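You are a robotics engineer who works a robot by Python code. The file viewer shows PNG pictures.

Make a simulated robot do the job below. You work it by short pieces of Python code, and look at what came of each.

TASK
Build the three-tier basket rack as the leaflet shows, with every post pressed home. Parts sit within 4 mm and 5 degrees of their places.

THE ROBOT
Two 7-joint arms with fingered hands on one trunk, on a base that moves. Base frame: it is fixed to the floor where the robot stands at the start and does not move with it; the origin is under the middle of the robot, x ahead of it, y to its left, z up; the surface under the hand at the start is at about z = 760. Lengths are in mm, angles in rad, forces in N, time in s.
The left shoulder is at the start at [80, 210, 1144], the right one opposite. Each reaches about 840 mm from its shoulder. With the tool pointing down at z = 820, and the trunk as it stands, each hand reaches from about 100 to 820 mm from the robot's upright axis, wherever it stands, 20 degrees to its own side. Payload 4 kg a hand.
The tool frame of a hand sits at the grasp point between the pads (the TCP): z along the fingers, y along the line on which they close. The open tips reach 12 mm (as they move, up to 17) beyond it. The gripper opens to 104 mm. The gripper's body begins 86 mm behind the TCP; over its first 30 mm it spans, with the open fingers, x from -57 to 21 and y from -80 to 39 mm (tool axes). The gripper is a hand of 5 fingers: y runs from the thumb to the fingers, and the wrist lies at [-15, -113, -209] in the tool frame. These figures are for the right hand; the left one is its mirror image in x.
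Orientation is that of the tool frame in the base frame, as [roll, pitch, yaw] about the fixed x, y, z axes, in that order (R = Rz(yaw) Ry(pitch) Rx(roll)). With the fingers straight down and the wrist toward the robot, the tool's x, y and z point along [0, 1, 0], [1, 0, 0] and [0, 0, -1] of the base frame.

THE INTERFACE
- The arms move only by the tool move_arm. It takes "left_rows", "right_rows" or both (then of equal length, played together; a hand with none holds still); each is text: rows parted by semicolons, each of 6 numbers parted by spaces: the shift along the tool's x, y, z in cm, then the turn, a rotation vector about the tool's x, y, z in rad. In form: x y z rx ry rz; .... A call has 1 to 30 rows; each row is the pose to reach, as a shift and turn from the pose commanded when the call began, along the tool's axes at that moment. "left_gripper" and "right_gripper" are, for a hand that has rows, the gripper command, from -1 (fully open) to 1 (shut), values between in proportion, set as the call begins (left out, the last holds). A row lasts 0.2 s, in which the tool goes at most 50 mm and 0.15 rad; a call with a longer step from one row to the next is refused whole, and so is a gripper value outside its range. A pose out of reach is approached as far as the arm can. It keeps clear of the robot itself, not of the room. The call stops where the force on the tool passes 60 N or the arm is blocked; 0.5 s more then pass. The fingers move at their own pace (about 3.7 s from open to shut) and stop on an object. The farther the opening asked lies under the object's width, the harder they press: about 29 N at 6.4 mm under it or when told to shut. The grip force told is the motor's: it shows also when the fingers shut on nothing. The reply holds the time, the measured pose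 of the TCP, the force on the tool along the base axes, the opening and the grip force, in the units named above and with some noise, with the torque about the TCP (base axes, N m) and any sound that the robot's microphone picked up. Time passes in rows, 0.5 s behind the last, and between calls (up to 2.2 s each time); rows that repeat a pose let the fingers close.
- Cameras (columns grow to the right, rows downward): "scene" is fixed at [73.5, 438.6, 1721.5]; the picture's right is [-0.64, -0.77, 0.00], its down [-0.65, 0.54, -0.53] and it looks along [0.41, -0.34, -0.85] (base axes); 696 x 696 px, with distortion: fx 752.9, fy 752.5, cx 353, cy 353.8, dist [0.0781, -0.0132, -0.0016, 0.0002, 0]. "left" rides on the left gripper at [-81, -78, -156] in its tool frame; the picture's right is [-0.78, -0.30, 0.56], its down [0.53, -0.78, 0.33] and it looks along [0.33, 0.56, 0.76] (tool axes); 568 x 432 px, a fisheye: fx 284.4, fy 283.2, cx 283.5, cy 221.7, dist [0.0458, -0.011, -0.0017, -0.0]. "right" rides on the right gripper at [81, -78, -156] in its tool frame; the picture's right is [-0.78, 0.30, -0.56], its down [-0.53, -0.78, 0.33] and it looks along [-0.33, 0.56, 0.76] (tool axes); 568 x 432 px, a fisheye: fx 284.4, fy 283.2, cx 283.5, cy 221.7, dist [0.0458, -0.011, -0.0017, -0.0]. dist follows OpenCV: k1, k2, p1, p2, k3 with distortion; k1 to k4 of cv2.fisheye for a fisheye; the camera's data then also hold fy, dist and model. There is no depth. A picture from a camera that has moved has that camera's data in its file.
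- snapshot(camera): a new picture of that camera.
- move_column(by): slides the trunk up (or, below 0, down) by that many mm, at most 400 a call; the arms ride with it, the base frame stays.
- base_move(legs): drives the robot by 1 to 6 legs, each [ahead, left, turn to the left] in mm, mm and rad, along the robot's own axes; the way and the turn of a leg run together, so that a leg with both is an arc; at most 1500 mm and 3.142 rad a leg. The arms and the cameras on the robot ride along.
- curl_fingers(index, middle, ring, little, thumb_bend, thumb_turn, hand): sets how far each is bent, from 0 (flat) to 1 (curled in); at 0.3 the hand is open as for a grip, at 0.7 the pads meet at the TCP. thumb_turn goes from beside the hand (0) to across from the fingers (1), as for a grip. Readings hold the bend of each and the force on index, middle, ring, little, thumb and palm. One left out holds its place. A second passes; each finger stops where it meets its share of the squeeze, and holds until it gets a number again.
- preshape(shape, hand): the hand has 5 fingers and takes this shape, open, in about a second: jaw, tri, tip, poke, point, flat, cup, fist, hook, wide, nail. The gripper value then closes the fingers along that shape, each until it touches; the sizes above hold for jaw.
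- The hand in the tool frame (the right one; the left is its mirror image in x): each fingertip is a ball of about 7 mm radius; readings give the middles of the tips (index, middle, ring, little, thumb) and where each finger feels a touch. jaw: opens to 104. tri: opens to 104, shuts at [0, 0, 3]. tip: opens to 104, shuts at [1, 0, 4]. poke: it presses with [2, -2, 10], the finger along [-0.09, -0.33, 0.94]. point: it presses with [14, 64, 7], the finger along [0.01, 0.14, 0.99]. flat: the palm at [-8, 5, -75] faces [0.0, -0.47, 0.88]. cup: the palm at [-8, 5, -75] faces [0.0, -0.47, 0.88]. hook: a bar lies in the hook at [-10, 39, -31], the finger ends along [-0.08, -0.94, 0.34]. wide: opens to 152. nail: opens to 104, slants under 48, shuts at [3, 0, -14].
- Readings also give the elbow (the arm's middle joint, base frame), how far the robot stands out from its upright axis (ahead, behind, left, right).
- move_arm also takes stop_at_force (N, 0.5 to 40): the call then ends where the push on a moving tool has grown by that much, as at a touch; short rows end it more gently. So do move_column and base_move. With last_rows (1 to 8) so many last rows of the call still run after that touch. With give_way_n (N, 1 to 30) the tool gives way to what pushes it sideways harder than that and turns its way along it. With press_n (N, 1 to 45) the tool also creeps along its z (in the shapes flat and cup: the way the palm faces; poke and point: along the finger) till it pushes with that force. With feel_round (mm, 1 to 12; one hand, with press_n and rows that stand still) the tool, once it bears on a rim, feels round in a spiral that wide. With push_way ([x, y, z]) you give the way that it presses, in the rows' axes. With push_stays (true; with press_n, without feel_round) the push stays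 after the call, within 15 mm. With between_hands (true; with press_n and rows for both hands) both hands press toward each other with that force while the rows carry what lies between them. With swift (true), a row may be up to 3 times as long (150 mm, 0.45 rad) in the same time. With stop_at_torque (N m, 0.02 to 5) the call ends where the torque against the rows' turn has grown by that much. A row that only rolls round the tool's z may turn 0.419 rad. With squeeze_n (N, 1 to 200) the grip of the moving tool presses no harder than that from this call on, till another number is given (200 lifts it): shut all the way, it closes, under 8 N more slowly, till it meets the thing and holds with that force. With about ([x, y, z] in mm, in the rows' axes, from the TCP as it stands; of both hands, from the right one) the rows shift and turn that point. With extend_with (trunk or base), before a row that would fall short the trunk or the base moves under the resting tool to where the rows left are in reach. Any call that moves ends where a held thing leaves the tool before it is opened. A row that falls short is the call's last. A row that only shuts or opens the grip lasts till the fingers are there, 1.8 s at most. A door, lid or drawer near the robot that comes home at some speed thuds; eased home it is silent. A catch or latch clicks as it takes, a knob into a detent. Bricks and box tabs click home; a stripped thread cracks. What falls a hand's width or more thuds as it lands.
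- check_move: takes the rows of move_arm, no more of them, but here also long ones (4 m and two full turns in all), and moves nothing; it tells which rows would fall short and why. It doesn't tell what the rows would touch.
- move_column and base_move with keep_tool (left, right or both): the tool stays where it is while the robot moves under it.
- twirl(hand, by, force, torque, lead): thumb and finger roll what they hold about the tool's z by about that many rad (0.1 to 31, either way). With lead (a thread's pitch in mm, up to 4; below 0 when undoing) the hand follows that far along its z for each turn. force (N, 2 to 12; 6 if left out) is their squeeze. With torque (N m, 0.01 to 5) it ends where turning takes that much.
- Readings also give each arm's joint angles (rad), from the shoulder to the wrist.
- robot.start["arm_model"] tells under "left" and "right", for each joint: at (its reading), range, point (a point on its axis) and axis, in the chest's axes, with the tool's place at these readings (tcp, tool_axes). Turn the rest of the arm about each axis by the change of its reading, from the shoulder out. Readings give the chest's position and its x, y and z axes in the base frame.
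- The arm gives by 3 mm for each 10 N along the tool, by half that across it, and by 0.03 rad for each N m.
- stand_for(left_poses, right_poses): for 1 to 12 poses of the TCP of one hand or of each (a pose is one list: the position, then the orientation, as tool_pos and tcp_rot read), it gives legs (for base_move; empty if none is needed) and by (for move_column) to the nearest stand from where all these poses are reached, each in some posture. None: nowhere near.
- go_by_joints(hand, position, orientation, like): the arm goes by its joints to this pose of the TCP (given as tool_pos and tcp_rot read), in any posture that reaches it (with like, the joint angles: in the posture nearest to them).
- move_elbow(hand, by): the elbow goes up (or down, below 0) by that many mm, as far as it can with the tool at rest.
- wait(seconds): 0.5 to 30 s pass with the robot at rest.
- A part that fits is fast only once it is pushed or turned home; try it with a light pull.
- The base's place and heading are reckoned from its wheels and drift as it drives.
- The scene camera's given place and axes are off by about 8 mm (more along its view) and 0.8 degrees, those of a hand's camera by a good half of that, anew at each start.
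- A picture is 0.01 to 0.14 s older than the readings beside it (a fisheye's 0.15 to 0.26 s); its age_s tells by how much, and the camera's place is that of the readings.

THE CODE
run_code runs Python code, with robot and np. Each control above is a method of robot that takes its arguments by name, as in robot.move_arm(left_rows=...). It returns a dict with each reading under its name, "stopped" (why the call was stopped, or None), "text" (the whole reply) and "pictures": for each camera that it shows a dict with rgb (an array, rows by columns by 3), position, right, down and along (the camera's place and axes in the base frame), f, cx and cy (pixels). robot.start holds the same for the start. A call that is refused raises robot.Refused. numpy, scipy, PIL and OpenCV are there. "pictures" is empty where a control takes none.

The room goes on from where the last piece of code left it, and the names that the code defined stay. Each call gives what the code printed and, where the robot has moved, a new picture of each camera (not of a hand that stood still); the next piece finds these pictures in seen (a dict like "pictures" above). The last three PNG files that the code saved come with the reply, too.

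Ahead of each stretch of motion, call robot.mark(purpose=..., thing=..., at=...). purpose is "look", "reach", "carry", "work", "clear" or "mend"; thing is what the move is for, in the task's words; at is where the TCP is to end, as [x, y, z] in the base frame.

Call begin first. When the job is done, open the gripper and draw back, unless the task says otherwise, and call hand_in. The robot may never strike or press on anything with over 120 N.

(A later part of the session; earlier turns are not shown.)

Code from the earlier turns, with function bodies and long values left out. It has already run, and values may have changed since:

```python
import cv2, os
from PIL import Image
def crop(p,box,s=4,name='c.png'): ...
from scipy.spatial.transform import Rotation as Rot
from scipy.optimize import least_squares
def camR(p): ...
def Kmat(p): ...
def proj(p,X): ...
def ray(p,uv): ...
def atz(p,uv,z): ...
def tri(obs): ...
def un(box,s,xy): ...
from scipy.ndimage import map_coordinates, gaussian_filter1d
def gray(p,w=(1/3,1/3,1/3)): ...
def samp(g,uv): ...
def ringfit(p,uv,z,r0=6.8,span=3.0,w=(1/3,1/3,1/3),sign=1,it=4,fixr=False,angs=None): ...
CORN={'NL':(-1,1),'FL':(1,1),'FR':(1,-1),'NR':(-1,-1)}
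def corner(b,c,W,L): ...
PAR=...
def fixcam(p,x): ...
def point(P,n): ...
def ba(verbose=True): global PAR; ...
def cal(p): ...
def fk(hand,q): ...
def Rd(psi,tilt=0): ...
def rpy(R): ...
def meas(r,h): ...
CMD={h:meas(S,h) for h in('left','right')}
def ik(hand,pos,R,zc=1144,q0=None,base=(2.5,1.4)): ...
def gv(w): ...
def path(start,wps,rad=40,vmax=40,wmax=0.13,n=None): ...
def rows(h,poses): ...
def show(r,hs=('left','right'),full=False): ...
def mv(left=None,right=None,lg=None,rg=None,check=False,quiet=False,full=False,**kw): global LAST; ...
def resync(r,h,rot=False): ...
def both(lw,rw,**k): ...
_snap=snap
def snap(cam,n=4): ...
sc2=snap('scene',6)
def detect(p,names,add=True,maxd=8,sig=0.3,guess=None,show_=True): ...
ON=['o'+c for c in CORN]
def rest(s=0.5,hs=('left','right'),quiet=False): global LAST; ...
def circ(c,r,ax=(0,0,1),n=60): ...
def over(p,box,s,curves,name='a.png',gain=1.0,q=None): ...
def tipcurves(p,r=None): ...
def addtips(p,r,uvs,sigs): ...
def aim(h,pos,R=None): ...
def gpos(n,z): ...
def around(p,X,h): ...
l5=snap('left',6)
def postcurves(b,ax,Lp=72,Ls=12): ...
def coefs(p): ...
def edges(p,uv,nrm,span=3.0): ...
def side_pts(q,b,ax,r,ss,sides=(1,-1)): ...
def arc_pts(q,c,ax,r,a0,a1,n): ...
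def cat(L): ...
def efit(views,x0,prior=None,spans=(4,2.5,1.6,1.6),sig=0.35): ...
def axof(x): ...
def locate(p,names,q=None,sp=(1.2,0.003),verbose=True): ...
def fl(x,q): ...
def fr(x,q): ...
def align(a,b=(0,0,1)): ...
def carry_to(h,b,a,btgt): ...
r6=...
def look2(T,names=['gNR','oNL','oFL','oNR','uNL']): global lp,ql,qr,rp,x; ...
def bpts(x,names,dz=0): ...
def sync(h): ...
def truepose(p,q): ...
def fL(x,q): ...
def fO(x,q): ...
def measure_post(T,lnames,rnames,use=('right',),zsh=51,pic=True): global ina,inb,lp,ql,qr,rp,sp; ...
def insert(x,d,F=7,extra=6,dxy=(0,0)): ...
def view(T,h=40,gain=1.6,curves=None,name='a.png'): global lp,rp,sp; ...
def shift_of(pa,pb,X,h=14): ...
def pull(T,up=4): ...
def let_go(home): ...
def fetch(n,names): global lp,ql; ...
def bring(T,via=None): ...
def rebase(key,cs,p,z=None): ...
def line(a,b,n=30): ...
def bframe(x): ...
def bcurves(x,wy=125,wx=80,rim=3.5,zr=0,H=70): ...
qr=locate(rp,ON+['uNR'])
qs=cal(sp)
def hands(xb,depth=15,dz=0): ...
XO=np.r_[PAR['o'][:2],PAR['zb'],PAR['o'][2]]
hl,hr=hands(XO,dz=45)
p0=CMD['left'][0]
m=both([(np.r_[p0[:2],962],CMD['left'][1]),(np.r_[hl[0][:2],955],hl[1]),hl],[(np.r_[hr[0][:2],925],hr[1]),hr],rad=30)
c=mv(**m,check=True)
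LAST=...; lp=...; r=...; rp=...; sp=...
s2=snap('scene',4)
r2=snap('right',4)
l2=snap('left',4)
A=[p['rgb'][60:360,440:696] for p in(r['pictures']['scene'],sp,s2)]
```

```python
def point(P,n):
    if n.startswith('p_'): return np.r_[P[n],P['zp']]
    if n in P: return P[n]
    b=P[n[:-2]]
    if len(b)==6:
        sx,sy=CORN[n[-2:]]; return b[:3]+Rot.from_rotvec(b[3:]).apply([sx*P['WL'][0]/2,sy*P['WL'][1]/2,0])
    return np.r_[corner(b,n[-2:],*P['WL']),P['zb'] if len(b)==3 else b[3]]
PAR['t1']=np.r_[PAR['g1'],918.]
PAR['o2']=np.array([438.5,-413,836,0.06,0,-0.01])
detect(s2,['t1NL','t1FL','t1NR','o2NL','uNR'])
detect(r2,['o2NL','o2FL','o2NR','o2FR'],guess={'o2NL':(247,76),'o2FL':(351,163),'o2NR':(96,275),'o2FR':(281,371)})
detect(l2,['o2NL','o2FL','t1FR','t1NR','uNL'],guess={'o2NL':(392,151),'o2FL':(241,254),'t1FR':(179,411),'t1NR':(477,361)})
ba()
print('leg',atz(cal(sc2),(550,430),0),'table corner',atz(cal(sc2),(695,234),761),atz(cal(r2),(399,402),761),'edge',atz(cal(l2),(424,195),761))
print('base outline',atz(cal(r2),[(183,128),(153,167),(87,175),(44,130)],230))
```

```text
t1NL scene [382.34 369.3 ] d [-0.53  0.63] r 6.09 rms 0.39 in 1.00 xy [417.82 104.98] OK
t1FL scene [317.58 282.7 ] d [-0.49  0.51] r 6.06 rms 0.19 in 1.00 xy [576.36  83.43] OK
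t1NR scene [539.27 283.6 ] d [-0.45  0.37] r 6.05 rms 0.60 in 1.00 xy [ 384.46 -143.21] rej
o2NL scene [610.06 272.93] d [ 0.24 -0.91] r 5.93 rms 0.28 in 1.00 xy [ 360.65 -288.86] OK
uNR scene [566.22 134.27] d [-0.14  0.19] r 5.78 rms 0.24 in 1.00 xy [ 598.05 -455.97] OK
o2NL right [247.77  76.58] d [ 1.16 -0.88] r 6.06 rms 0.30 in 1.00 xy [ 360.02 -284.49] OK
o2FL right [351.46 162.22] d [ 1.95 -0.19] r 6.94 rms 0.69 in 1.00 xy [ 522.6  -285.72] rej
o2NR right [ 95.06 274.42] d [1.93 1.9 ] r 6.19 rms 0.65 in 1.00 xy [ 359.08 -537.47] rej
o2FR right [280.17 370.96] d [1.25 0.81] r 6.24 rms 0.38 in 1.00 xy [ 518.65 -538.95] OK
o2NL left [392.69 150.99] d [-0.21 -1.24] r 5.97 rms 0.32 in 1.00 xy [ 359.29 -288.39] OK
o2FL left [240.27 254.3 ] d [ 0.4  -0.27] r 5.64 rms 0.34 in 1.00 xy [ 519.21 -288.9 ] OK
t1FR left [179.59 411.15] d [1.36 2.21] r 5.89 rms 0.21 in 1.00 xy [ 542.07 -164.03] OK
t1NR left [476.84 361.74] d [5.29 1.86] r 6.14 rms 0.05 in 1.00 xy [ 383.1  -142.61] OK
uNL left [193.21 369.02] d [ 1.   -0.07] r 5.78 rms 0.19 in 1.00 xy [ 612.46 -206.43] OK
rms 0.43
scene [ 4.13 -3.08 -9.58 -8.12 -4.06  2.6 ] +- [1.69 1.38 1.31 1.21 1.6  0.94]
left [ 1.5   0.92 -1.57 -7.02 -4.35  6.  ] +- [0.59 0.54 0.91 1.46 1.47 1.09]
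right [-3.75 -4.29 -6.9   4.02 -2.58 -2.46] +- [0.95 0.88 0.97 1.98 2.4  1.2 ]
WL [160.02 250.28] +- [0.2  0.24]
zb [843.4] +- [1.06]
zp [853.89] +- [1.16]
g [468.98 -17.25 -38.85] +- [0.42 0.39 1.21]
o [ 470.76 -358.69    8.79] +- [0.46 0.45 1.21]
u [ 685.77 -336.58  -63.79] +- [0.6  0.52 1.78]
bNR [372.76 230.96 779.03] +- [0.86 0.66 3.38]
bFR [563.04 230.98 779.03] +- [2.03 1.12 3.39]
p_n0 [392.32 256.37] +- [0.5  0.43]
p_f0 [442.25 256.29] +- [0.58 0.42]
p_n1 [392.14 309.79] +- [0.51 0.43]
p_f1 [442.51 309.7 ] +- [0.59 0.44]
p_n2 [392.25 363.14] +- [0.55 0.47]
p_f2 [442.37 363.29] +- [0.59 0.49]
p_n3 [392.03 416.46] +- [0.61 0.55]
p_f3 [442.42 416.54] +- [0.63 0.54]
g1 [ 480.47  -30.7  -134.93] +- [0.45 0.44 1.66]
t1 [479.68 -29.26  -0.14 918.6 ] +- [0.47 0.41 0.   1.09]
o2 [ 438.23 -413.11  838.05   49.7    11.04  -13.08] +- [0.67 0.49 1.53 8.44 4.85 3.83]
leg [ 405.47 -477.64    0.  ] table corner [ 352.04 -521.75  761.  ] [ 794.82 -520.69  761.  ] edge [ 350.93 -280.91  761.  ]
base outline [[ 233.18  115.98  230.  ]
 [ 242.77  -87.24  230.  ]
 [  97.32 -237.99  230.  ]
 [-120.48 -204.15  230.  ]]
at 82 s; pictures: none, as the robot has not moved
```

```python
ODO=np.zeros(3); PIV=np.array([450.,-150,0])
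def Rz(a): return Rot.from_rotvec([0,0,a]).as_matrix()
def o2w(p,R=None,o=None):
    o=ODO if o is None else o; M=Rz(o[2]); q=PIV+M@(np.array(p,float)-PIV)+[o[0],o[1],0]
    return q if R is None else (q,M@R)
def meas(r,h): return o2w(r[h+'_tool_pos'],Rot.from_euler('xyz',r[h+'_tcp_rot']).as_matrix())
def wcam(p,o=None):
    q=dict(p); q['position'],R=o2w(*p['raw'],o=o); q['right'],q['down'],q['along']=R.T
    q['tcp']=o2w(*p['rawtcp'],o=o); return q
def snap(cam,n=4):
    p=_snap(cam,n); p['cam']=cam
    if cam=='scene': return p
    p['raw']=(p['position'],camR(p)); p['rawtcp']=(np.array(LAST[cam+'_tool_pos'],float),Rot.from_euler('xyz',LAST[cam+'_tcp_rot']).as_matrix())
    return wcam(p)
def reloc(L):
    """L: (pic, {name:uv}); fits the base's drift"""
    global ODO
    def f(o): return np.concatenate([((proj(cal(wcam(p,o)),[point(PAR,n) for n in d])-np.array(list(d.values())))/1.0).ravel() for p,d in L if d]+[(o-ODO)/[10,10,0.01]])
    s=least_squares(f,ODO.copy(),x_scale='jac',loss='soft_l1',f_scale=2); print('ODO',s.x*[1,1,1e3],'res',f(s.x)[:-3]); ODO=s.x
    sync('left'); sync('right')
robot.mark(purpose='mend',thing='orange basket',at=[440,-288,828])
r=robot.base_move(legs=[[0,-160,0]],keep_tool='both'); LAST=r; show(r,full=True); print(r['robot x, y, heading'])
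rest(0.5,quiet=True); sync('left'); sync('right')
sp=snap('scene',6); rp=snap('right',5); lp=snap('left',5)
O2=['o2'+c for c in CORN]; T1=['t1'+c for c in CORN]
detect(sp,T1+O2,add=False)
a=detect(rp,O2,add=False); b=detect(lp,['o2NL','o2FL','t1FR','t1NR','uNL'],add=False,maxd=14)
```

```text
t 86.1 stopped None
left [ 466.3 -228.2  872. ] err [-3.53  5.65 -0.13] rot err mrad [-3.57 -2.03  0.8 ] F [0.3, -0.6, -0.2] M [0.01, 0.02, 0.0] w 37.4 gf 0.1 [0.1, 0.0, 0.0, 0.0, 0.0, 0.0]
   tips [[-9.4, 24.7, 4.4], [8.8, 25.2, 4.0], [25.1, -5.9, -54.9], [36.2, -8.1, -61.3], [0.8, -26.0, 2.6]] bend [0.56, 0.57, 0.95, 0.96, 0.56, 1.0] q [0.148, 0.738, -1.052, 1.15, 1.119, -1.134, -0.911] elbow [266.1, 100.7, 1066.3] chest [1.8, -155.2, 1294.5]
right [ 473.3 -475.2  873.9] err [1.17 8.64 1.77] rot err mrad [ 0.6  -0.99  0.4 ] F [0.5, -0.8, 0.8] M [-0.03, -0.01, 0.01] w 36.7 gf 0.1 [0.1, 0.0, 0.0, 0.0, 0.1, 0.0]
   tips [[8.7, 25.3, 4.8], [-9.1, 25.4, 4.9], [-25.2, -6.5, -55.4], [-35.6, -8.5, -62.2], [-0.2, -25.8, 3.4]] bend [0.56, 0.56, 0.95, 0.96, 0.56, 1.0] q [1.018, 0.909, -1.22, 0.993, 1.482, -1.546, -1.726] elbow [185.4, -572.6, 1105.6] chest [1.8, -155.2, 1294.5]
[-3.1, -156.4, 0.002]
t1NL scene [382.34 369.33] d [-0.1  -0.04] r 6.16 rms 0.43 in 1.00 xy [417.38 105.57] OK
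t1FL scene [317.64 282.67] d [ 0.07 -0.04] r 6.03 rms 0.13 in 1.00 xy [575.81  83.85] OK
t1FR scene [465.6  207.85] d [-2.44 -0.12] r 3.58 rms 0.84 in 0.85 xy [ 544.52 -161.55] rej
t1NR scene [539.32 283.72] d [-0.22 -0.05] r 6.02 rms 0.43 in 1.00 xy [ 383.8  -142.32] OK
o2NL scene [610.02 272.93] d [0.01 0.02] r 5.98 rms 0.29 in 1.00 xy [ 359.86 -287.09] OK
o2FL scene [529.29 212.38] d [-0.84  1.86] r 6.18 rms 0.87 in 0.85 xy [ 518.08 -285.4 ] rej
o2FR scene [634.94 143.97] d [-0.99  1.06] r 3.11 rms 0.80 in 1.00 xy [ 516. -536.] rej
o2NL right [246.31  78.15] d [ 2.09 -1.01] r 5.87 rms 0.28 in 1.00 xy [ 360.78 -283.12] OK
o2FL right [348.49 165.47] d [ 0.17 -1.49] r 9.58 rms 0.95 in 0.79 xy [ 519.63 -286.55] rej
o2FR right [278.3 375. ] d [ 3.04 -5.5 ] r 6.00 rms 0.49 in 1.00 xy [ 517.62 -533.96] OK
o2NR right [ 91.8  278.99] d [ 7.83 -1.69] r 5.97 rms 0.65 in 1.00 xy [ 360.45 -533.23] rej
o2NL left [389.9  148.85] d [1.99 5.51] r 6.35 rms 0.41 in 0.98 xy [ 361.4  -281.65] OK
o2FL left [239.53 251.89] d [0.99 6.27] r 5.44 rms 0.17 in 1.00 xy [ 520.54 -282.47] OK
t1FR left [178.49 406.86] d [ 2.26 10.04] r 5.87 rms 0.21 in 1.00 xy [ 541.88 -157.52] OK
t1NR left [464.15 333.44] d [-3.83 -6.25] r 5.46 rms 1.07 in 0.71 xy [ 383.81 -145.13] rej
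uNL left [188.72 359.8 ] d [-2.34 -0.12] r 5.34 rms 0.89 in 0.69 xy [ 617.58 -207.65] rej
at 87 s; pictures: scene, right, left
```

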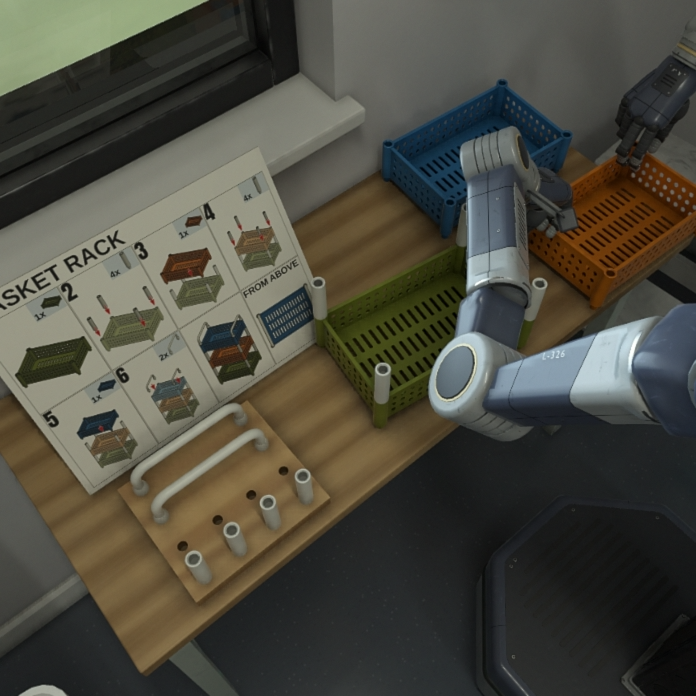

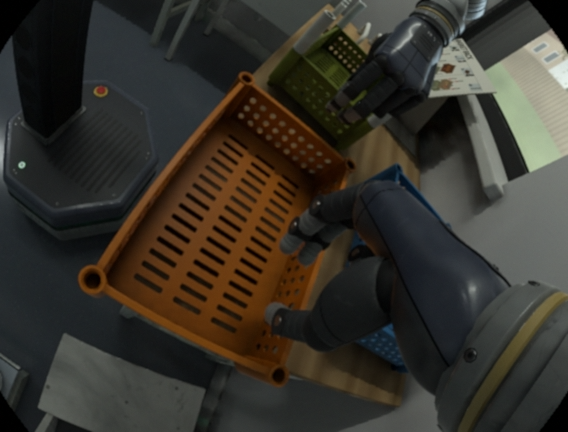

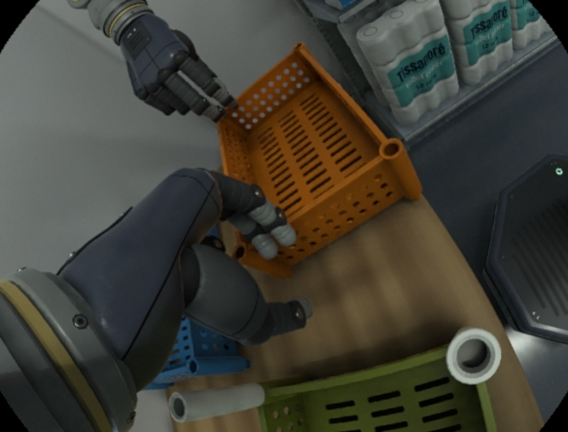

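```python
a['o2NR']=np.array([91.8,279.0])
reloc([(rp,a),(lp,b)])
def hands6(xb,depth=16.5,dz=0):
    F=bframe(xb); a=np.degrees(xb[5])
    return (F([0,125,-depth])+[0,0,dz],Rd(a-90)),(F([0,-125,-depth])+[0,0,dz],Rd(a+90))
hl,hr=hands6(PAR['o2']); print(hl[0],hr[0])
m=both([(np.r_[hl[0][:2],873],hl[1]),hl],[(np.r_[hr[0][:2],866],hr[1]),hr],rad=15,vmax=22)
c=mv(**m,check=True)
if 'every row is in reach' in c['text']:
    robot.mark(purpose='reach',thing='orange basket',at=hl[0].tolist())
    r=mv(**m,full=True); rest(0.5,quiet=True)
    sp=snap('scene',6); rp=snap('right',5); lp=snap('left',5)
    detect(sp,['o2NL'],add=False)
    ql=locate(lp,['o2NL','o2FL','t1NR','t1FR']); qr=locate(rp,O2)
    print(truepose(lp,ql)[0]-hl[0],truepose(rp,qr)[0]-hr[0])
    Image.fromarray(np.hstack([over(lp,(180,0,480,360),3,bcurves(PAR['o2']),None,1.3,q=ql),over(rp,(60,40,400,400),3,bcurves(PAR['o2'])+tipcurves(rp),None,1.6,q=qr)])).save('a.png')
```

```text
ODO [ 0.15 -5.35 -8.9 ] res [ 0.31 -0.13  2.43 -0.11 -0.25 -1.41 -0.11 -1.09 -0.46 -0.44 -0.25 -0.5 ]
[ 439.72 -287.46  827.77] [ 436.38 -537.13  815.37]
every row is in reach
left fingertips at the last pose, as now bent (base frame): [[431.0, -306.0, 825.0], [449.0, -306.0, 825.0], [465.0, -274.0, 884.0], [476.0, -273.0, 890.0], [440.0, -255.0, 826.0]]
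right fingertips at the last pose, as now bent (base frame): [[432.0, -507.0, 811.0], [450.0, -507.0, 811.0], [466.0, -539.0, 870.0], [477.0, -540.0, 877.0], [440.0, -558.0, 812.0]]
t 89.2 stopped None
   left joints allow a turn about the tool's z of : [0.873, -2.793]
   right joints allow a turn about the tool's z of : [4.887, -1.222]
left [ 438.37 -287.15  828.9 ] err [-1.35  0.31  1.13] rot err mrad [ 1.59 -0.02  0.18] F [0.8, 0.0, -0.3] M [-0.01, 0.01, -0.01] w 37.4 gf 0.0 [0.0, 0.0, 0.0, 0.0, 0.0, 0.0]
   tips [[-9.4, 24.7, 4.4], [8.8, 25.2, 4.0], [25.1, -5.9, -54.9], [36.2, -8.1, -61.3], [0.8, -26.0, 2.6]] bend [0.56, 0.57, 0.95, 0.96, 0.56, 1.0] q [-0.031, 0.707, -1.044, 1.018, 1.091, -0.988, -0.892] elbow [264.6, 68.1, 1056.9] chest [2.8, -156.4, 1293.1]
right [ 437.54 -538.45  813.7 ] err [ 1.15 -1.33 -1.67] rot err mrad [ 3.59 -0.04  3.58] F [0.1, -0.4, -0.9] M [-0.01, -0.02, -0.01] w 36.7 gf 0.0 [0.1, 0.0, 0.0, 0.0, 0.0, 0.1]
   tips [[8.7, 25.3, 4.8], [-9.1, 25.4, 4.9], [-25.2, -6.5, -55.4], [-35.6, -8.5, -62.2], [-0.2, -25.8, 3.4]] bend [0.56, 0.56, 0.95, 0.96, 0.56, 1.0] q [1.08, 0.871, -1.241, 0.785, 1.468, -1.518, -1.984] elbow [168.3, -571.5, 1094.4] chest [2.8, -156.4, 1293.1]
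o2NL scene [610.02 272.92] d [0.01 0.02] r 5.95 rms 0.33 in 1.00 xy [ 359.88 -287.1 ] OK
left located on ['o2NL'] shift [ 0.73 -0.02  0.03] mrad [-0.38 -0.61  0.07] res 0.03
[-0.59  0.32  1.31] [ 0.95 -1.42 -1.57]
at 90 s; pictures: scene, right, left, a.png
```

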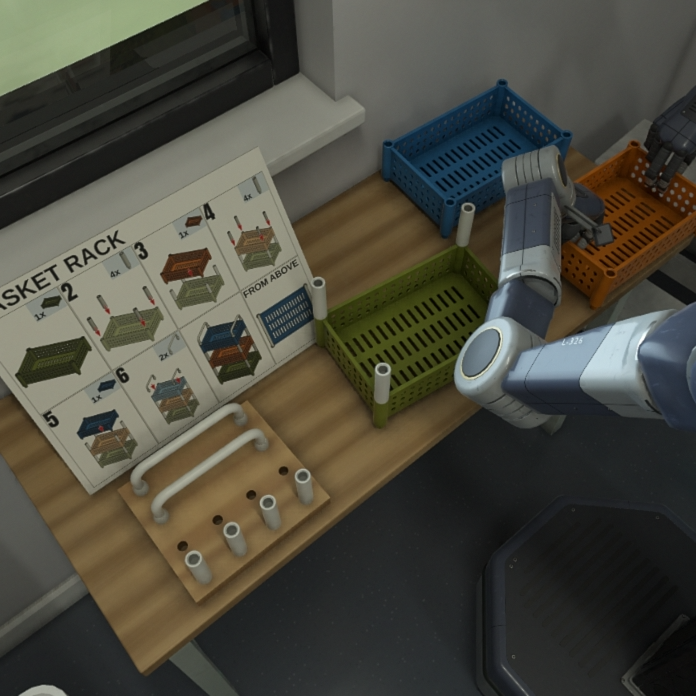

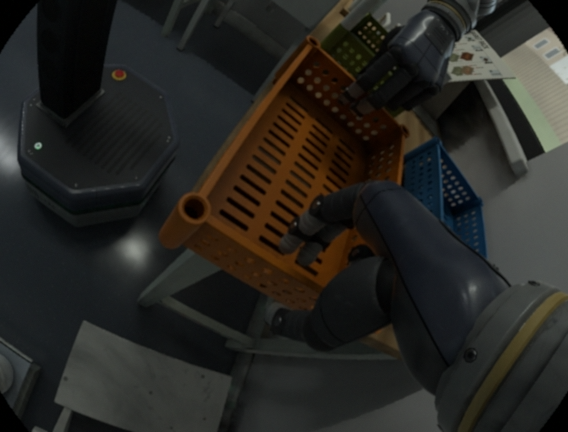

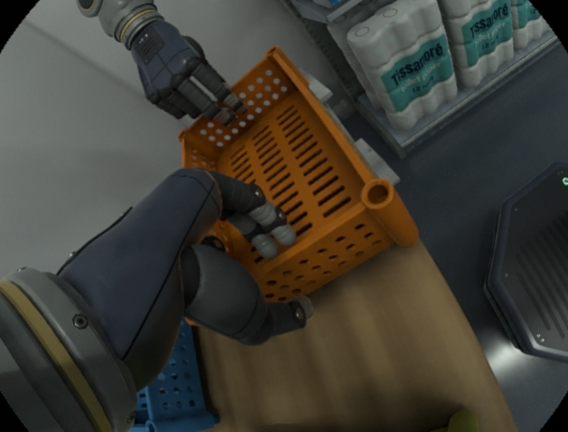

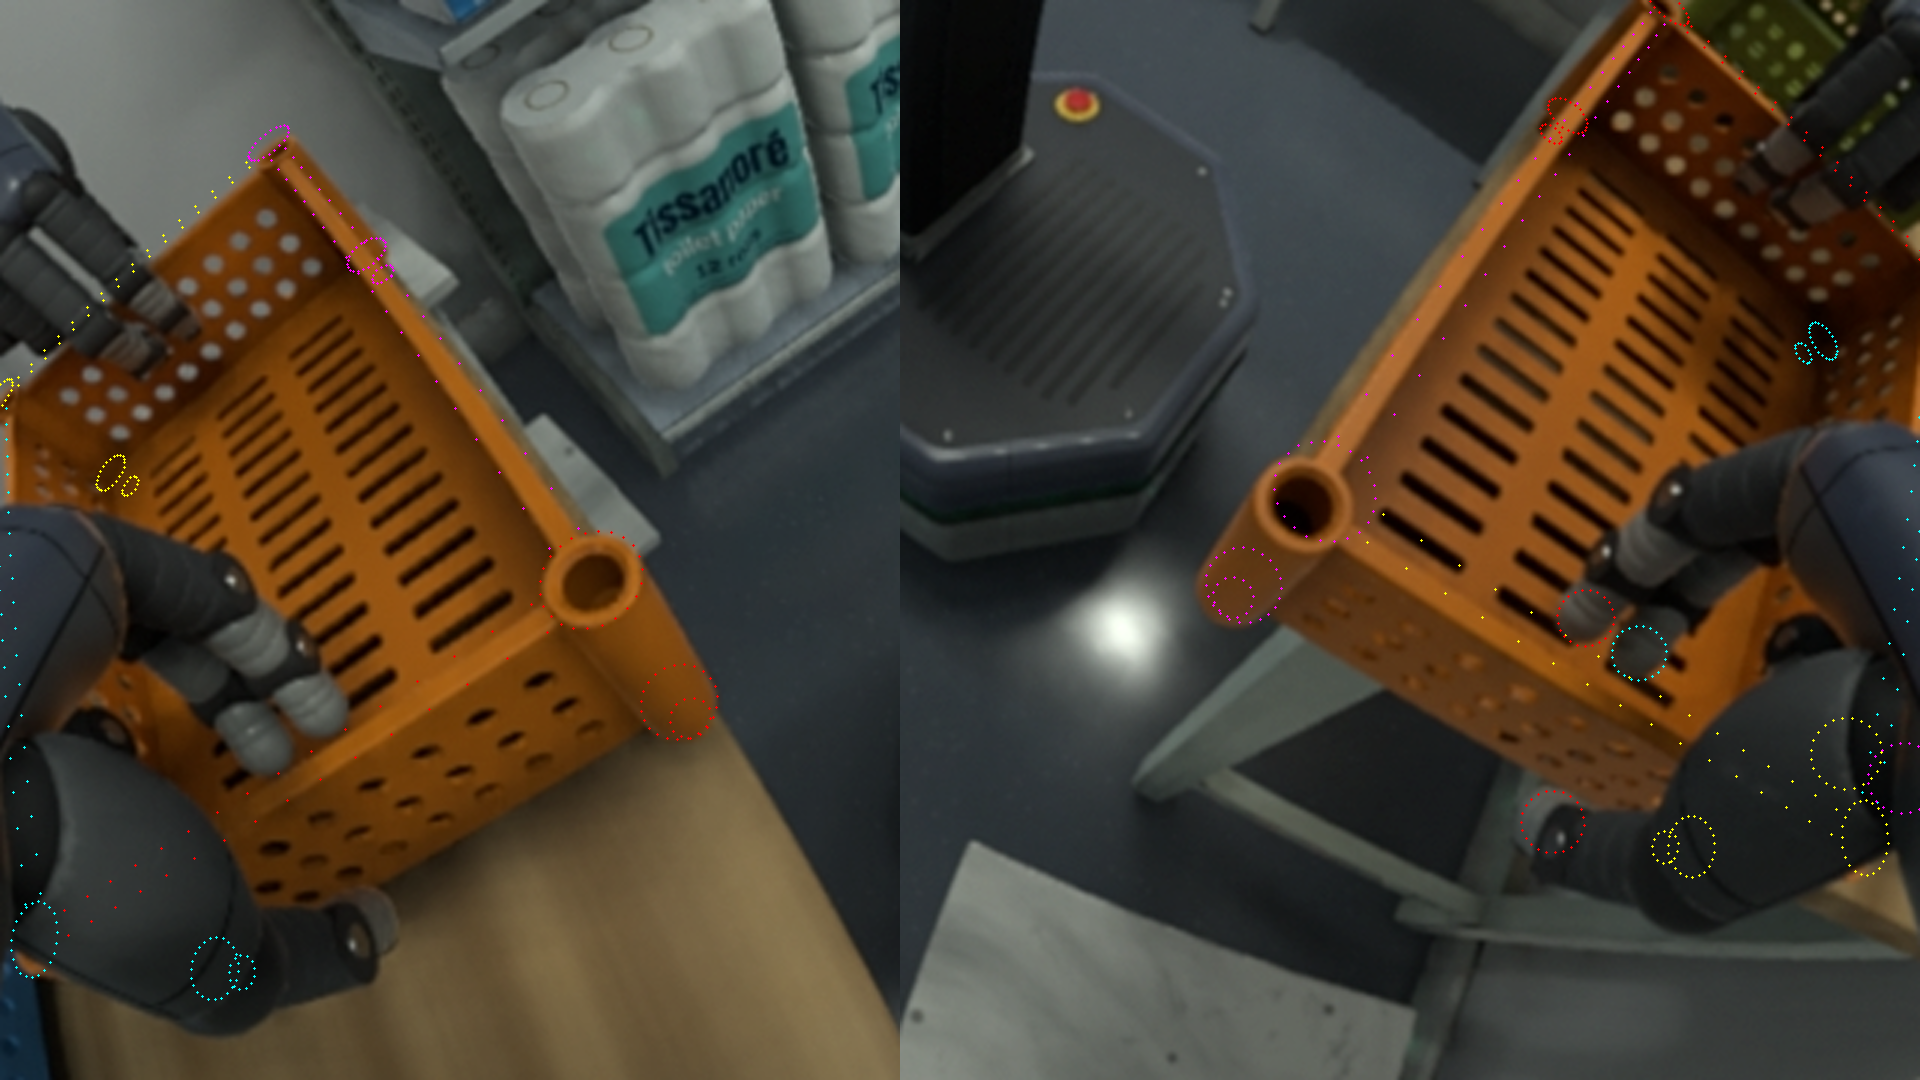

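```python
COL={'o':(1,-0.5,-0.5),'g':(-0.6,1,-0.4),'u':(-1,0,1)}
SL=dict(px=44.,py=14.0,z=-62.,hl=16.)
def hidden(xb,cam,Pl,margin=3.2):
    """points (basket frame) hidden from cam by the basket's own walls or floor"""
    R=Rot.from_rotvec(xb[3:6]).as_matrix(); c=R.T@(cam-xb[:3]); D=c-Pl; hid=np.zeros(len(Pl),bool); L=np.linalg.norm(D,axis=1)
    for k,w,o,ow in[(0,80,1,125),(1,125,0,80)]:
        for s in(1,-1):
            for m in(-margin,margin):
                t=(s*w+m-Pl[:,k])/np.where(abs(D[:,k])<1e-9,1e-9,D[:,k]); Q=Pl+D*t[:,None]
                hid|=(t*L>1.0)&(t<1)&(abs(Q[:,o])<ow+8)&(Q[:,2]<-1.6)&(Q[:,2]>-68)
    t=(-64-Pl[:,2])/D[:,2]; Q=Pl+D*t[:,None]
    hid|=(t*L>4)&(t<1)&(abs(Q[:,0])<83)&(abs(Q[:,1])<128)
    return hid
def slots(p,q,xb,col,block=None):
    g=gray(p,COL[col]); F=bframe(xb); out=[]; H,W=g.shape
    xs=np.arange(-21,21.1,0.7); ys=np.arange(-6.5,6.6,0.5); G=np.stack(np.meshgrid(xs,ys,[0.]),-1).reshape(-1,3)
    for i in(-1,0,1):
        for j in range(-7,8):
            c0=np.array([i*SL['px'],j*SL['py'],SL['z']]); cr=c0+np.array([[-19,-4,0],[19,-4,0],[19,4,0],[-19,4,0.]])
            if hidden(xb,q['position'],cr).any(): continue
            if block is not None and block(F(cr),q).any(): continue
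            c=c0.copy(); ok=True
            for it in range(3):
                uv=proj(q,F(c+G))
                if uv.min()<1 or uv[:,0].max()>W-2 or uv[:,1].max()>H-2: ok=False;break
                v=map_coordinates(g,[uv[:,1],uv[:,0]],order=1).reshape(len(ys),len(xs))
                bg=(v[0]+v[-1])/2; bg=np.polyval(np.polyfit(xs,bg,1),xs)
                if bg.min()<4: ok=False;break
                v=v/bg; lo=np.percentile(v,4)
                if lo>0.8: ok=False;break
                w=np.clip(((1+lo)/2-v)/(1-lo)*4+.5,0,1)
                c[:2]+=[(w*xs).sum()/w.sum(),(w*ys[:,None]).sum()/w.sum()]
            if not ok: continue
            sx=np.sqrt((w*xs**2).sum()/w.sum()); sy=np.sqrt((w*ys[:,None]**2).sum()/w.sum())
            if 8<sx<10.6 and sy<2.4 and abs(c[0]-c0[0])<7 and abs(c[1]-c0[1])<6: out.append((i,j,proj(q,F(c))[0],sx,sy))
    return out
xo=np.r_[PAR['o'][:2],PAR['zb'],0,0,PAR['o'][2]]
V=[(r6,locate(r6,ON)),(l5,locate(l5,ON+['uNL'])),(sc2,cal(sc2))]
for it in range(3):
    D=[(q,slots(p,q,xo,'o')) for p,q in V]; print([len(d) for q,d in D])
    f=lambda s:np.concatenate([(proj(q,bframe(xo)([[i*s[0]+s[3],j*s[1]+s[4],s[2]] for i,j,*_ in d]))-np.array([e[2] for e in d])).ravel() for q,d in D if d])
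    s=least_squares(f,[SL['px'],SL['py'],SL['z'],0,0],loss='soft_l1',f_scale=0.5); print(s.x,np.median(abs(f(s.x))),abs(f(s.x)).max())
    SL['px'],SL['py'],SL['z']=s.x[:3]
def rim_pts(xb,zr,hw):
    F=bframe(xb); R=Rot.from_rotvec(xb[3:6]).as_matrix(); L=[]
    for s in(1,-1):
        for k in(1,-1):
            L.append((F(line([-66,s*(125+k*hw),zr],[66,s*(125+k*hw),zr],12)),np.tile(R[:,0],(12,1))))
            L.append((F(line([s*(80+k*hw),-110,zr],[s*(80+k*hw),110,zr],16)),np.tile(R[:,1],(16,1))))
    return cat(L)
print(efit([(p,q,lambda x,q:rim_pts(xo,*x)) for p,q in V],[-1.5,3],spans=(2,1.5,1.5)))
```

```text
right located on ['oNL', 'oFL', 'oFR', 'oNR'] shift [ 0.06 -0.33  0.73] mrad [-0.65  0.77 -0.33] res 0.15
left located on ['oNL', 'oFL', 'oFR', 'oNR', 'uNL'] shift [ 0.18  0.09 -0.25] mrad [-2.15  1.11  0.59] res 0.24
[2, 5, 0]
[ 41.82  14.04 -63.63  -0.01   0.43] 0.07544119531340243 0.38822291566887657
[4, 9, 0]
[ 41.95  14.02 -64.6    0.11   0.04] 0.07948850489913184 0.676421517712015
[4, 11, 0]
[ 41.94  14.02 -64.6    0.13   0.03] 0.06690765498461815 0.6846530695849253
(array([-1.13,  2.94]), array([0.06, 0.03]), (np.float64(0.10136380518545729), np.float64(0.9940298507462687), 335))
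at 90 s; pictures: none, as the robot has not moved
```

```python
import inspect,types
SL.update(px=42.,py=14.,z=-64.6)
def slots(p,q,xb,col,block=None):
    g=gray(p,COL[col]); F=bframe(xb); out=[]; H,W=g.shape
    xs=np.arange(-20.3,20.4,0.7); ys=np.arange(-6.5,6.6,0.5); G=np.stack(np.meshgrid(xs,ys,[0.]),-1).reshape(-1,3)
    for i in(-1,0,1):
        for j in range(-7,8):
            c0=np.array([i*SL['px'],j*SL['py'],SL['z']]); cr=c0+np.array([[-18,-5,0],[18,-5,0],[18,5,0],[-18,5,0.]])+[0,0,1]
            if hidden(xb,q['position'],cr).any(): continue
            if block is not None and block(F(cr),q).any(): continue
            c=c0.copy(); ok=True
            for it in range(3):
                uv=proj(q,F(c+G))
                if uv.min()<1 or uv[:,0].max()>W-2 or uv[:,1].max()>H-2: ok=False;break
                v=map_coordinates(g,[uv[:,1],uv[:,0]],order=1).reshape(len(ys),len(xs))
                bg=np.maximum(v[:6].max(0),v[-6:].max(0)); bg=np.polyval(np.polyfit(xs,bg,1),xs)
                if bg.min()<4: ok=False;break
                v=v/bg; lo=np.percentile(v,4)
                if lo>0.8: ok=False;break
                w=np.clip(((1+lo)/2-v)/(1-lo)*4+.5,0,1)
                c[:2]+=[(w*xs).sum()/w.sum(),(w*ys[:,None]).sum()/w.sum()]
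            if not ok: continue
            sx=np.sqrt((w*xs**2).sum()/w.sum()); sy=np.sqrt((w*ys[:,None]**2).sum()/w.sum())
            if 6.8<sx<8.8 and sy<2.1 and abs(c[0]-c0[0])<7 and abs(c[1]-c0[1])<6: out.append((i,j,proj(q,F(c))[0],sx,sy))
    return out
def local_feats(c):
    """edge points and tangents in the basket frame for camera place c"""
    q={'position':c}; Z=np.array([0,0,1.]); L=[rim_pts(np.zeros(6),-1.15,2.95)]
    for sx,sy in CORN.values():
        b=np.array([sx*80,sy*125,0.])
        L.append(arc_pts(q,b,Z,6.05,-180,160,18))
        for P,T in(side_pts(q,b,Z,10,np.arange(-64,0,6.)),arc_pts(q,b+Z*1.5,Z,10,110,250,8),arc_pts(q,b-Z*68.5,Z,10,45,85,3),arc_pts(q,b-Z*68.5,Z,10,-85,-45,3)):
            D=P-c; D/=np.linalg.norm(D,axis=1)[:,None]
            keep=~hidden(np.zeros(6),c,P+D*350)      # nothing of the basket before or behind it
            L.append((P[keep],T[keep]))
    return cat(L)
def bobs(p,q,xb,col,span,block=None,useslots=True):
    R=Rot.from_rotvec(xb[3:6]).as_matrix(); F=bframe(xb)
    Pl,Tl=local_feats(R.T@(q['position']-xb[:3])); P=F(Pl); uv=proj(q,P); t=proj(q,F(Pl+0.2*Tl))-uv; t/=np.linalg.norm(t,axis=1)[:,None]; n=np.c_[-t[:,1],t[:,0]]
    e,ok,st=edges(p,uv,n,span)
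    g=gray(p,COL[col])/(gray(p)+12); thr={'o':0.68,'g':0.33,'u':0.6}[col]
    cc=np.max([map_coordinates(g,[(e+n*k)[:,1],(e+n*k)[:,0]],order=1) for k in(-1.8,1.8)],0); ok&=cc>thr
    if p['cam'] in HM: ok&=map_coordinates(HM[p['cam']],[uv[:,1],uv[:,0]],order=0)==0
    if block is not None: ok&=~block(P,q)
    Pl,e,n=Pl[ok],e[ok],n[ok]
    if useslots:
        for i,j,u,*_ in slots(p,q,xb,col,block):
            c=[i*SL['px'],j*SL['py'],SL['z']]; Pl=np.vstack([Pl,c,c]); e=np.vstack([e,u,u]); n=np.vstack([n,[1,0],[0,1]])
    return Pl,e,n
hp=np.array([(0,266),(55,268),(120,205),(175,165),(212,166),(258,180),(300,225),(306,262),(270,262),(262,280),(312,280),(316,320),(270,348),(240,348),(185,328),(165,380),(140,400),(135,432),(0,432)],np.int32)
HM={'left':cv2.fillPoly(np.zeros((432,568),np.uint8),[hp],1),'right':cv2.fillPoly(np.zeros((432,568),np.uint8),[(hp*[-1,1]+[577,8]).astype(np.int32)],1)}
def bfit(views,x0,col,spans=(5,3,2,1.5,1.5),block=None,sd0=(8,0.05),verbose=True):
    x=np.array(x0,float)
    for k,sp_ in enumerate(spans):
        D=[(q,)+bobs(p,q,x,col,sp_ if p['cam']!='scene' else min(sp_,2.5),block) for p,q in views]
        f=lambda y:np.concatenate([((proj(q,bframe(y)(Pl))-e)*n).sum(1)/0.3 for q,Pl,e,n in D if len(Pl)]+[(y-x0)/(np.r_[[sd0[0]]*3,[sd0[1]]*3] if len(sd0)==2 else np.array(sd0))])
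        s=least_squares(f,x,x_scale='jac',loss='cauchy',f_scale=6 if sp_>2.5 else 1.5); x=s.x
    r=f(x)[:-6]; sd=np.sqrt(np.diag(np.linalg.inv(s.jac.T@s.jac)))
    if verbose: print(col,[p['cam'] for p,q in views],x[:3],'mrad',x[3:]*1e3,'sd',sd*[1,1,1,1e3,1e3,1e3],'n',len(r),'med %.2f in %.2f'%(np.median(abs(r))*.3,np.mean(abs(r)<2)))
    return x
def seed(x0,O,sd=(5,0.05)):
    f=lambda x:np.concatenate([proj(q,bpts(x,[c]))[0]-uv for q,c,uv in O]+[(x-x0)/np.r_[[sd[0]]*3,[sd[1]]*3]])
    return least_squares(f,x0,x_scale='jac').x
ql=cal(lp); qr=cal(rp)
x0=seed(PAR['o2'],[(qr,'NR',(194,207.5)),(qr,'NL',(313,41.5)),(ql,'NL',(377.5,193.5)),(ql,'NR',(272,50))]); print(x0)
xl=bfit([(lp,ql)],x0,'o'); xr=bfit([(rp,qr)],x0,'o'); xs_=bfit([(sp,cal(sp))],x0,'o')
for h,p,xx,s in(('left',lp,xl,1),('right',rp,xr,-1)):
    P,R=p['tcp']; print(h,'wall point - TCP',bframe(xx)([0,125*s,-19])-(P-[0,0,3]))
Image.fromarray(np.hstack([over(lp,(180,0,480,360),3,bcurves(xl,rim=3,zr=-1.1),None,1.3,q=ql),over(rp,(130,20,440,380),3,bcurves(xr,rim=3,zr=-1.1)+tipcurves(rp),None,1.6,q=qr)])).save('a.png')
```

```text
[ 436.7  -414.31  836.09    0.07   -0.     -0.02]
o ['left'] [ 437.71 -414.41  834.56] mrad [ 58.41   3.47 -10.05] sd [0.04 0.18 0.21 0.96 0.93 0.4 ] n 201 med 0.20 in 0.88
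o ['right'] [ 436.12 -415.02  836.05] mrad [ 69.71   4.5  -10.94] sd [0.06 0.23 0.27 1.47 1.27 0.47] n 188 med 0.29 in 0.87
o ['scene'] [ 439.47 -413.16  835.97] mrad [62.25  4.56 -6.34] sd [0.49 1.18 1.27 1.28 1.95 0.71] n 133 med 0.09 in 0.94
left wall point - TCP [ 0.64 -1.36 -3.11]
right wall point - TCP [-2.68  0.17 -2.41]
at 90 s; pictures: a.png
```

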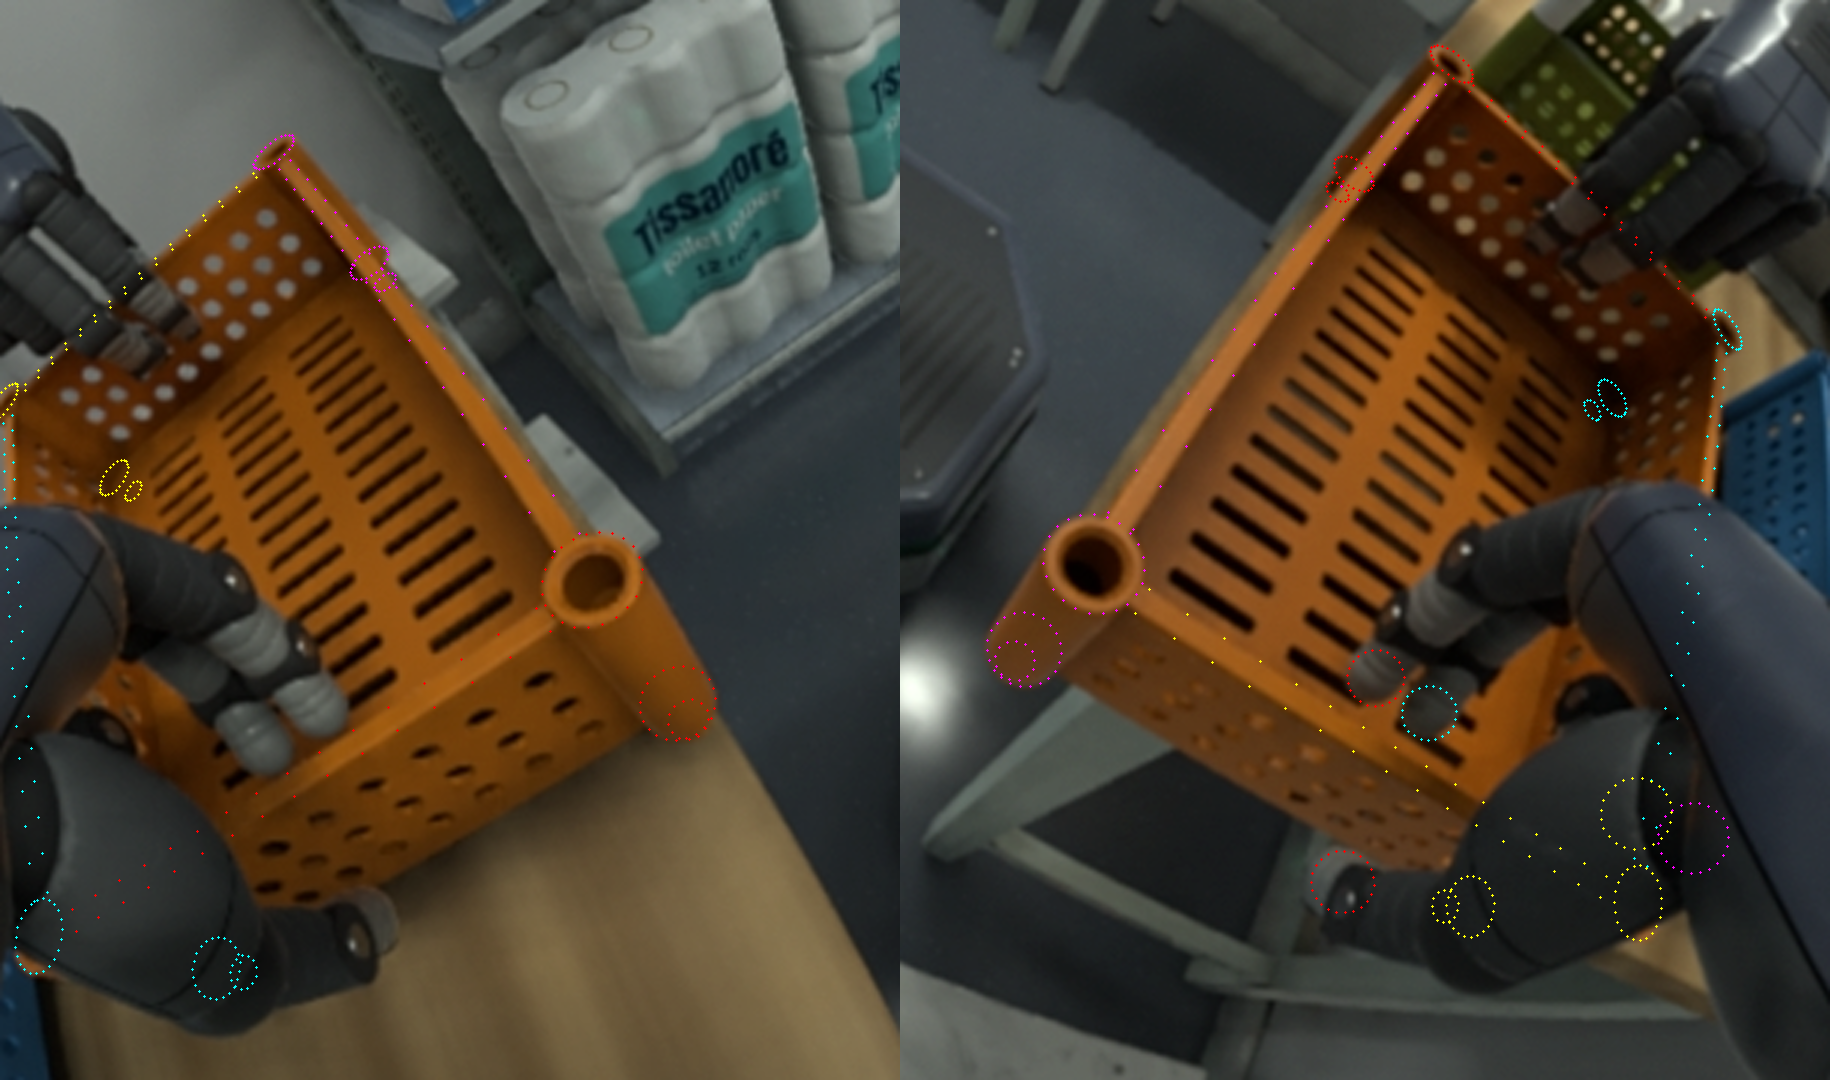

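```python
sync('left'); sync('right')
al=(CMD['left'][0]+[0.6,-1.2,-2.5],hl[1]); ar=(CMD['right'][0]+[-2.3,0.2,-1.8],hr[1])
r=mv(left=[al]*8,right=[ar]*8,lg=1,rg=1,squeeze_n=16,full=True)
```

```text
t 91.8 stopped None
   left_mean force : [-0.04, -0.24, 0.25]
   left_touch : [[-8.8, 2.2, 2.9], [9.2, 1.6, 3.0], None, None, [0.1, -0.6, 3.0]]
   right_mean force : [0.15, 0.51, 0.24]
   right_touch : [[9.2, 1.1, 4.2], [-8.8, 0.6, 2.9], None, None, [0.3, -3.4, 2.2]]
   left joints allow a turn about the tool's z of : [0.873, -2.793]
   right joints allow a turn about the tool's z of : [4.887, -1.222]
left [ 439.47 -287.76  825.9 ] err [ 0.59  0.59 -0.6 ] rot err mrad [ 3.62  1.95 -2.83] F [-0.6, -1.3, 0.5] M [0.0, -0.04, 0.02] w 0.9 gf 16.4 [4.8, 6.5, 0.0, 0.1, 10.1, 0.1]
   tips [[-9.5, 7.2, 2.2], [8.9, 6.7, 3.5], [24.2, -6.5, -56.8], [35.2, -8.1, -63.5], [-0.4, -5.9, 2.9]] bend [0.7, 0.7, 0.96, 0.97, 0.71, 1.0] q [-0.042, 0.709, -1.04, 1.0, 1.096, -0.981, -0.899] elbow [267.6, 67.6, 1060.8] chest [2.8, -156.3, 1293.1]
right [ 435.95 -537.24  812.5 ] err [0.91 1.11 0.5 ] rot err mrad [ 2.64  2.96 -7.42] F [0.5, 0.7, -0.4] M [-0.01, 0.01, -0.07] w 0.0 gf 16.1 [11.0, 4.5, 0.1, 0.0, 14.1, 0.0]
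   tips [[9.9, 4.1, 3.7], [-8.5, 4.1, 2.7], [-25.6, -6.6, -58.7], [-37.0, -7.9, -63.4], [0.3, -8.1, 1.8]] bend [0.7, 0.71, 0.97, 0.98, 0.69, 1.0] q [1.089, 0.864, -1.243, 0.794, 1.464, -1.515, -1.976] elbow [167.9, -573.7, 1093.8] chest [2.8, -156.3, 1293.1]
at 92 s; pictures: scene, right, left
```

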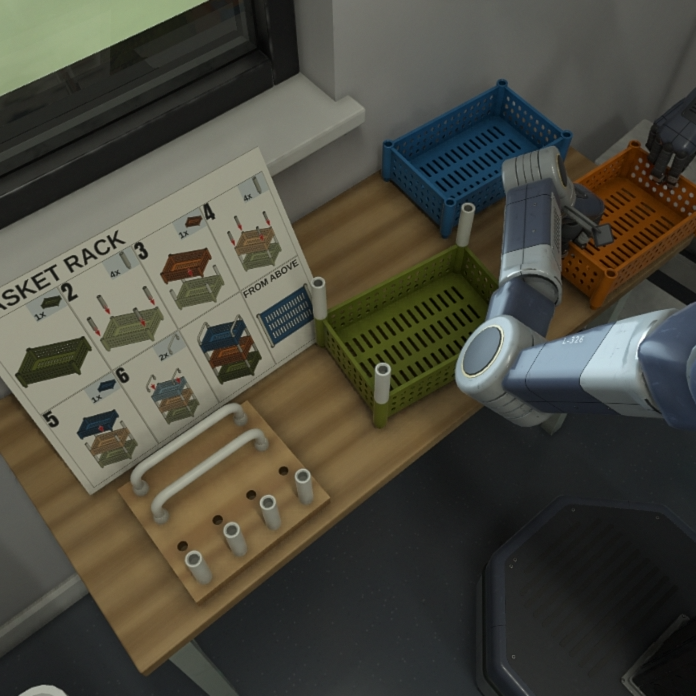

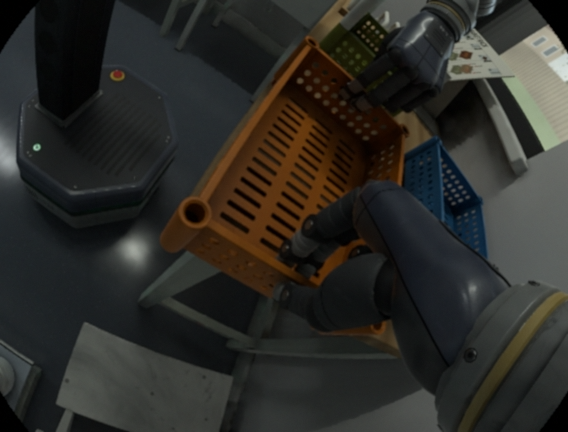

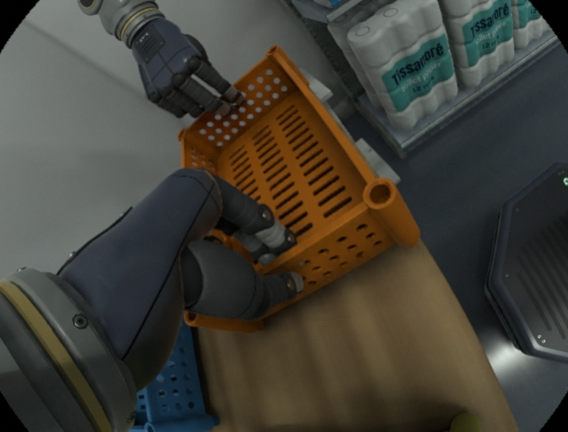

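```python
def X2T(x): return np.array(x[:3],float),Rot.from_rotvec(x[3:6]).as_matrix()
def rigid(xb,wps,poses=None,**k):
    c0,R0=X2T(xb); ps=path((c0,R0),[X2T(w) for w in wps],**k) if poses is None else [X2T(w) for w in poses]
    return {h:[(c+R@R0.T@(CMD[h][0]-c0),R@R0.T@CMD[h][1]) for c,R in ps] for h in('left','right')}
sync('left'); sync('right')
xb=(xl+xr)/2
t1=PAR['t1']; ZH=t1[3]+70; print(t1,ZH)
up=np.r_[xb[0]+5,xb[1]+15,ZH+40,0,0,xb[5]]
m=rigid(xb,[np.r_[xb[:2],xb[2]+30,0.02,0,xb[5]],up],vmax=30)
c=mv(**m,check=True)
if 'every row is in reach' in c['text']:
    robot.mark(purpose='carry',thing='orange basket',at=hands(np.r_[t1[:2],ZH,t1[2]])[0][0].tolist())
    r=mv(**m,full=True); rest(0.5)
    sp=snap('scene',6); rp=snap('right',5); lp=snap('left',5)
    xl=bfit([(lp,cal(lp))],up,'o'); xr=bfit([(rp,cal(rp))],up,'o')
    detect(sp,T1,add=False)
```

```text
[479.68 -29.26  -0.14 918.6 ] 988.5982181100183
every row is in reach
left fingertips at the last pose, as now bent (base frame): [[436.0, -274.0, 1009.0], [454.0, -274.0, 1008.0], [470.0, -256.0, 1068.0], [481.0, -255.0, 1075.0], [445.0, -261.0, 1009.0]]
right fingertips at the last pose, as now bent (base frame): [[433.0, -513.0, 1010.0], [452.0, -512.0, 1011.0], [467.0, -520.0, 1072.0], [479.0, -520.0, 1079.0], [443.0, -525.0, 1013.0]]
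t 93.8 stopped None
   left_touch : [[-8.5, 2.4, 3.3], [8.0, 1.7, 3.3], None, None, [-0.2, -1.2, 1.7]]
   right_touch : [[10.0, -1.0, 5.4], [-9.3, 0.2, 2.8], None, None, [0.5, -2.5, 2.3]]
   left joints allow a turn about the tool's z of : [1.92, -2.094]
   right joints allow a turn about the tool's z of : [2.793, -1.745]
left [ 443.11 -271.79 1012.4 ] err [-1.41  1.83  1.31] rot err mrad [-1.19 -1.31  1.97] F [-0.5, -3.2, -2.1] M [0.03, -0.01, -0.01] w 0.6 gf 15.8 [6.8, 8.5, 0.1, 0.0, 12.4, 0.1]
   tips [[-8.8, 6.1, 2.9], [8.5, 6.7, 3.6], [24.2, -3.6, -65.7], [36.2, -4.5, -71.0], [-0.4, -5.9, 2.9]] bend [0.7, 0.7, 1.0, 1.0, 0.7, 1.0] q [0.091, 0.904, -0.963, 1.405, 1.159, -1.332, -0.613] elbow [303.7, 94.5, 1102.2] chest [2.8, -156.1, 1293.3]
right [ 437.89 -521.46 1013.9 ] err [-3.13  1.99  0.22] rot err mrad [-6.21 -0.91  1.01] F [-0.4, 2.6, -0.5] M [0.06, -0.01, -0.05] w 0.0 gf 15.8 [10.9, 5.5, 0.1, 0.0, 13.6, 0.0]
   tips [[10.2, 5.3, 4.0], [-8.5, 4.1, 2.7], [-25.4, -5.3, -65.1], [-36.6, -6.0, -71.4], [0.3, -8.1, 1.8]] bend [0.7, 0.71, 1.0, 1.0, 0.69, 1.0] q [1.183, 1.087, -1.126, 1.309, 1.566, -1.801, -1.477] elbow [161.3, -612.4, 1146.3] chest [2.8, -156.1, 1293.3]
t 94.3 stopped None
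   left_mean force : [0.01, -2.32, -1.02]
   left_touch : [[-9.3, 2.1, 2.7], [8.1, 0.7, 2.8], None, None, [0.4, -0.8, 2.6]]
   right_mean force : [0.18, 2.69, -0.31]
   right_touch : [[9.8, 0.1, 5.6], [-8.7, 0.3, 2.6], None, None, [0.3, -2.8, 1.9]]
left [ 443.21 -272.09 1012.3 ] err [-1.31  1.53  1.21] rot err mrad [-1.19 -1.31  1.97] F [-0.5, -3.4, -0.8] M [-0.01, -0.01, -0.01] w 0.6 gf 16.3 [6.8, 8.2, 0.1, 0.0, 12.6, 0.0]
right [ 437.99 -521.66 1013.7 ] err [-3.03  1.79  0.02] rot err mrad [-5.19  0.07  3.02] F [0.0, 2.4, -1.5] M [0.05, 0.03, -0.07] w 0.0 gf 16.4 [10.8, 5.4, 0.1, 0.0, 13.6, 0.0]
o ['left'] [ 440.5  -396.84 1028.37] mrad [ -2.   -24.25 -18.39] sd [0.04 0.2  0.2  1.03 1.22 0.43] n 194 med 0.28 in 0.89
o ['right'] [ 439.28 -396.42 1029.83] mrad [ 11.07 -21.25 -18.47] sd [0.05 0.18 0.24 1.31 1.12 0.4 ] n 185 med 0.19 in 0.86
t1NL scene [382.36 369.33] d [-0.07 -0.04] r 6.10 rms 0.38 in 1.00 xy [417.36 105.54] OK
t1FL scene [317.62 282.68] d [ 0.05 -0.03] r 6.03 rms 0.14 in 1.00 xy [575.82  83.88] OK
t1FR scene [467.58 207.77] d [-0.46 -0.2 ] r 6.35 rms 0.42 in 1.00 xy [ 542.81 -163.8 ] OK
t1NR scene [539.26 283.71] d [-0.28 -0.05] r 6.03 rms 0.38 in 1.00 xy [ 383.85 -142.27] OK
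at 94 s; pictures: scene, right, left
```

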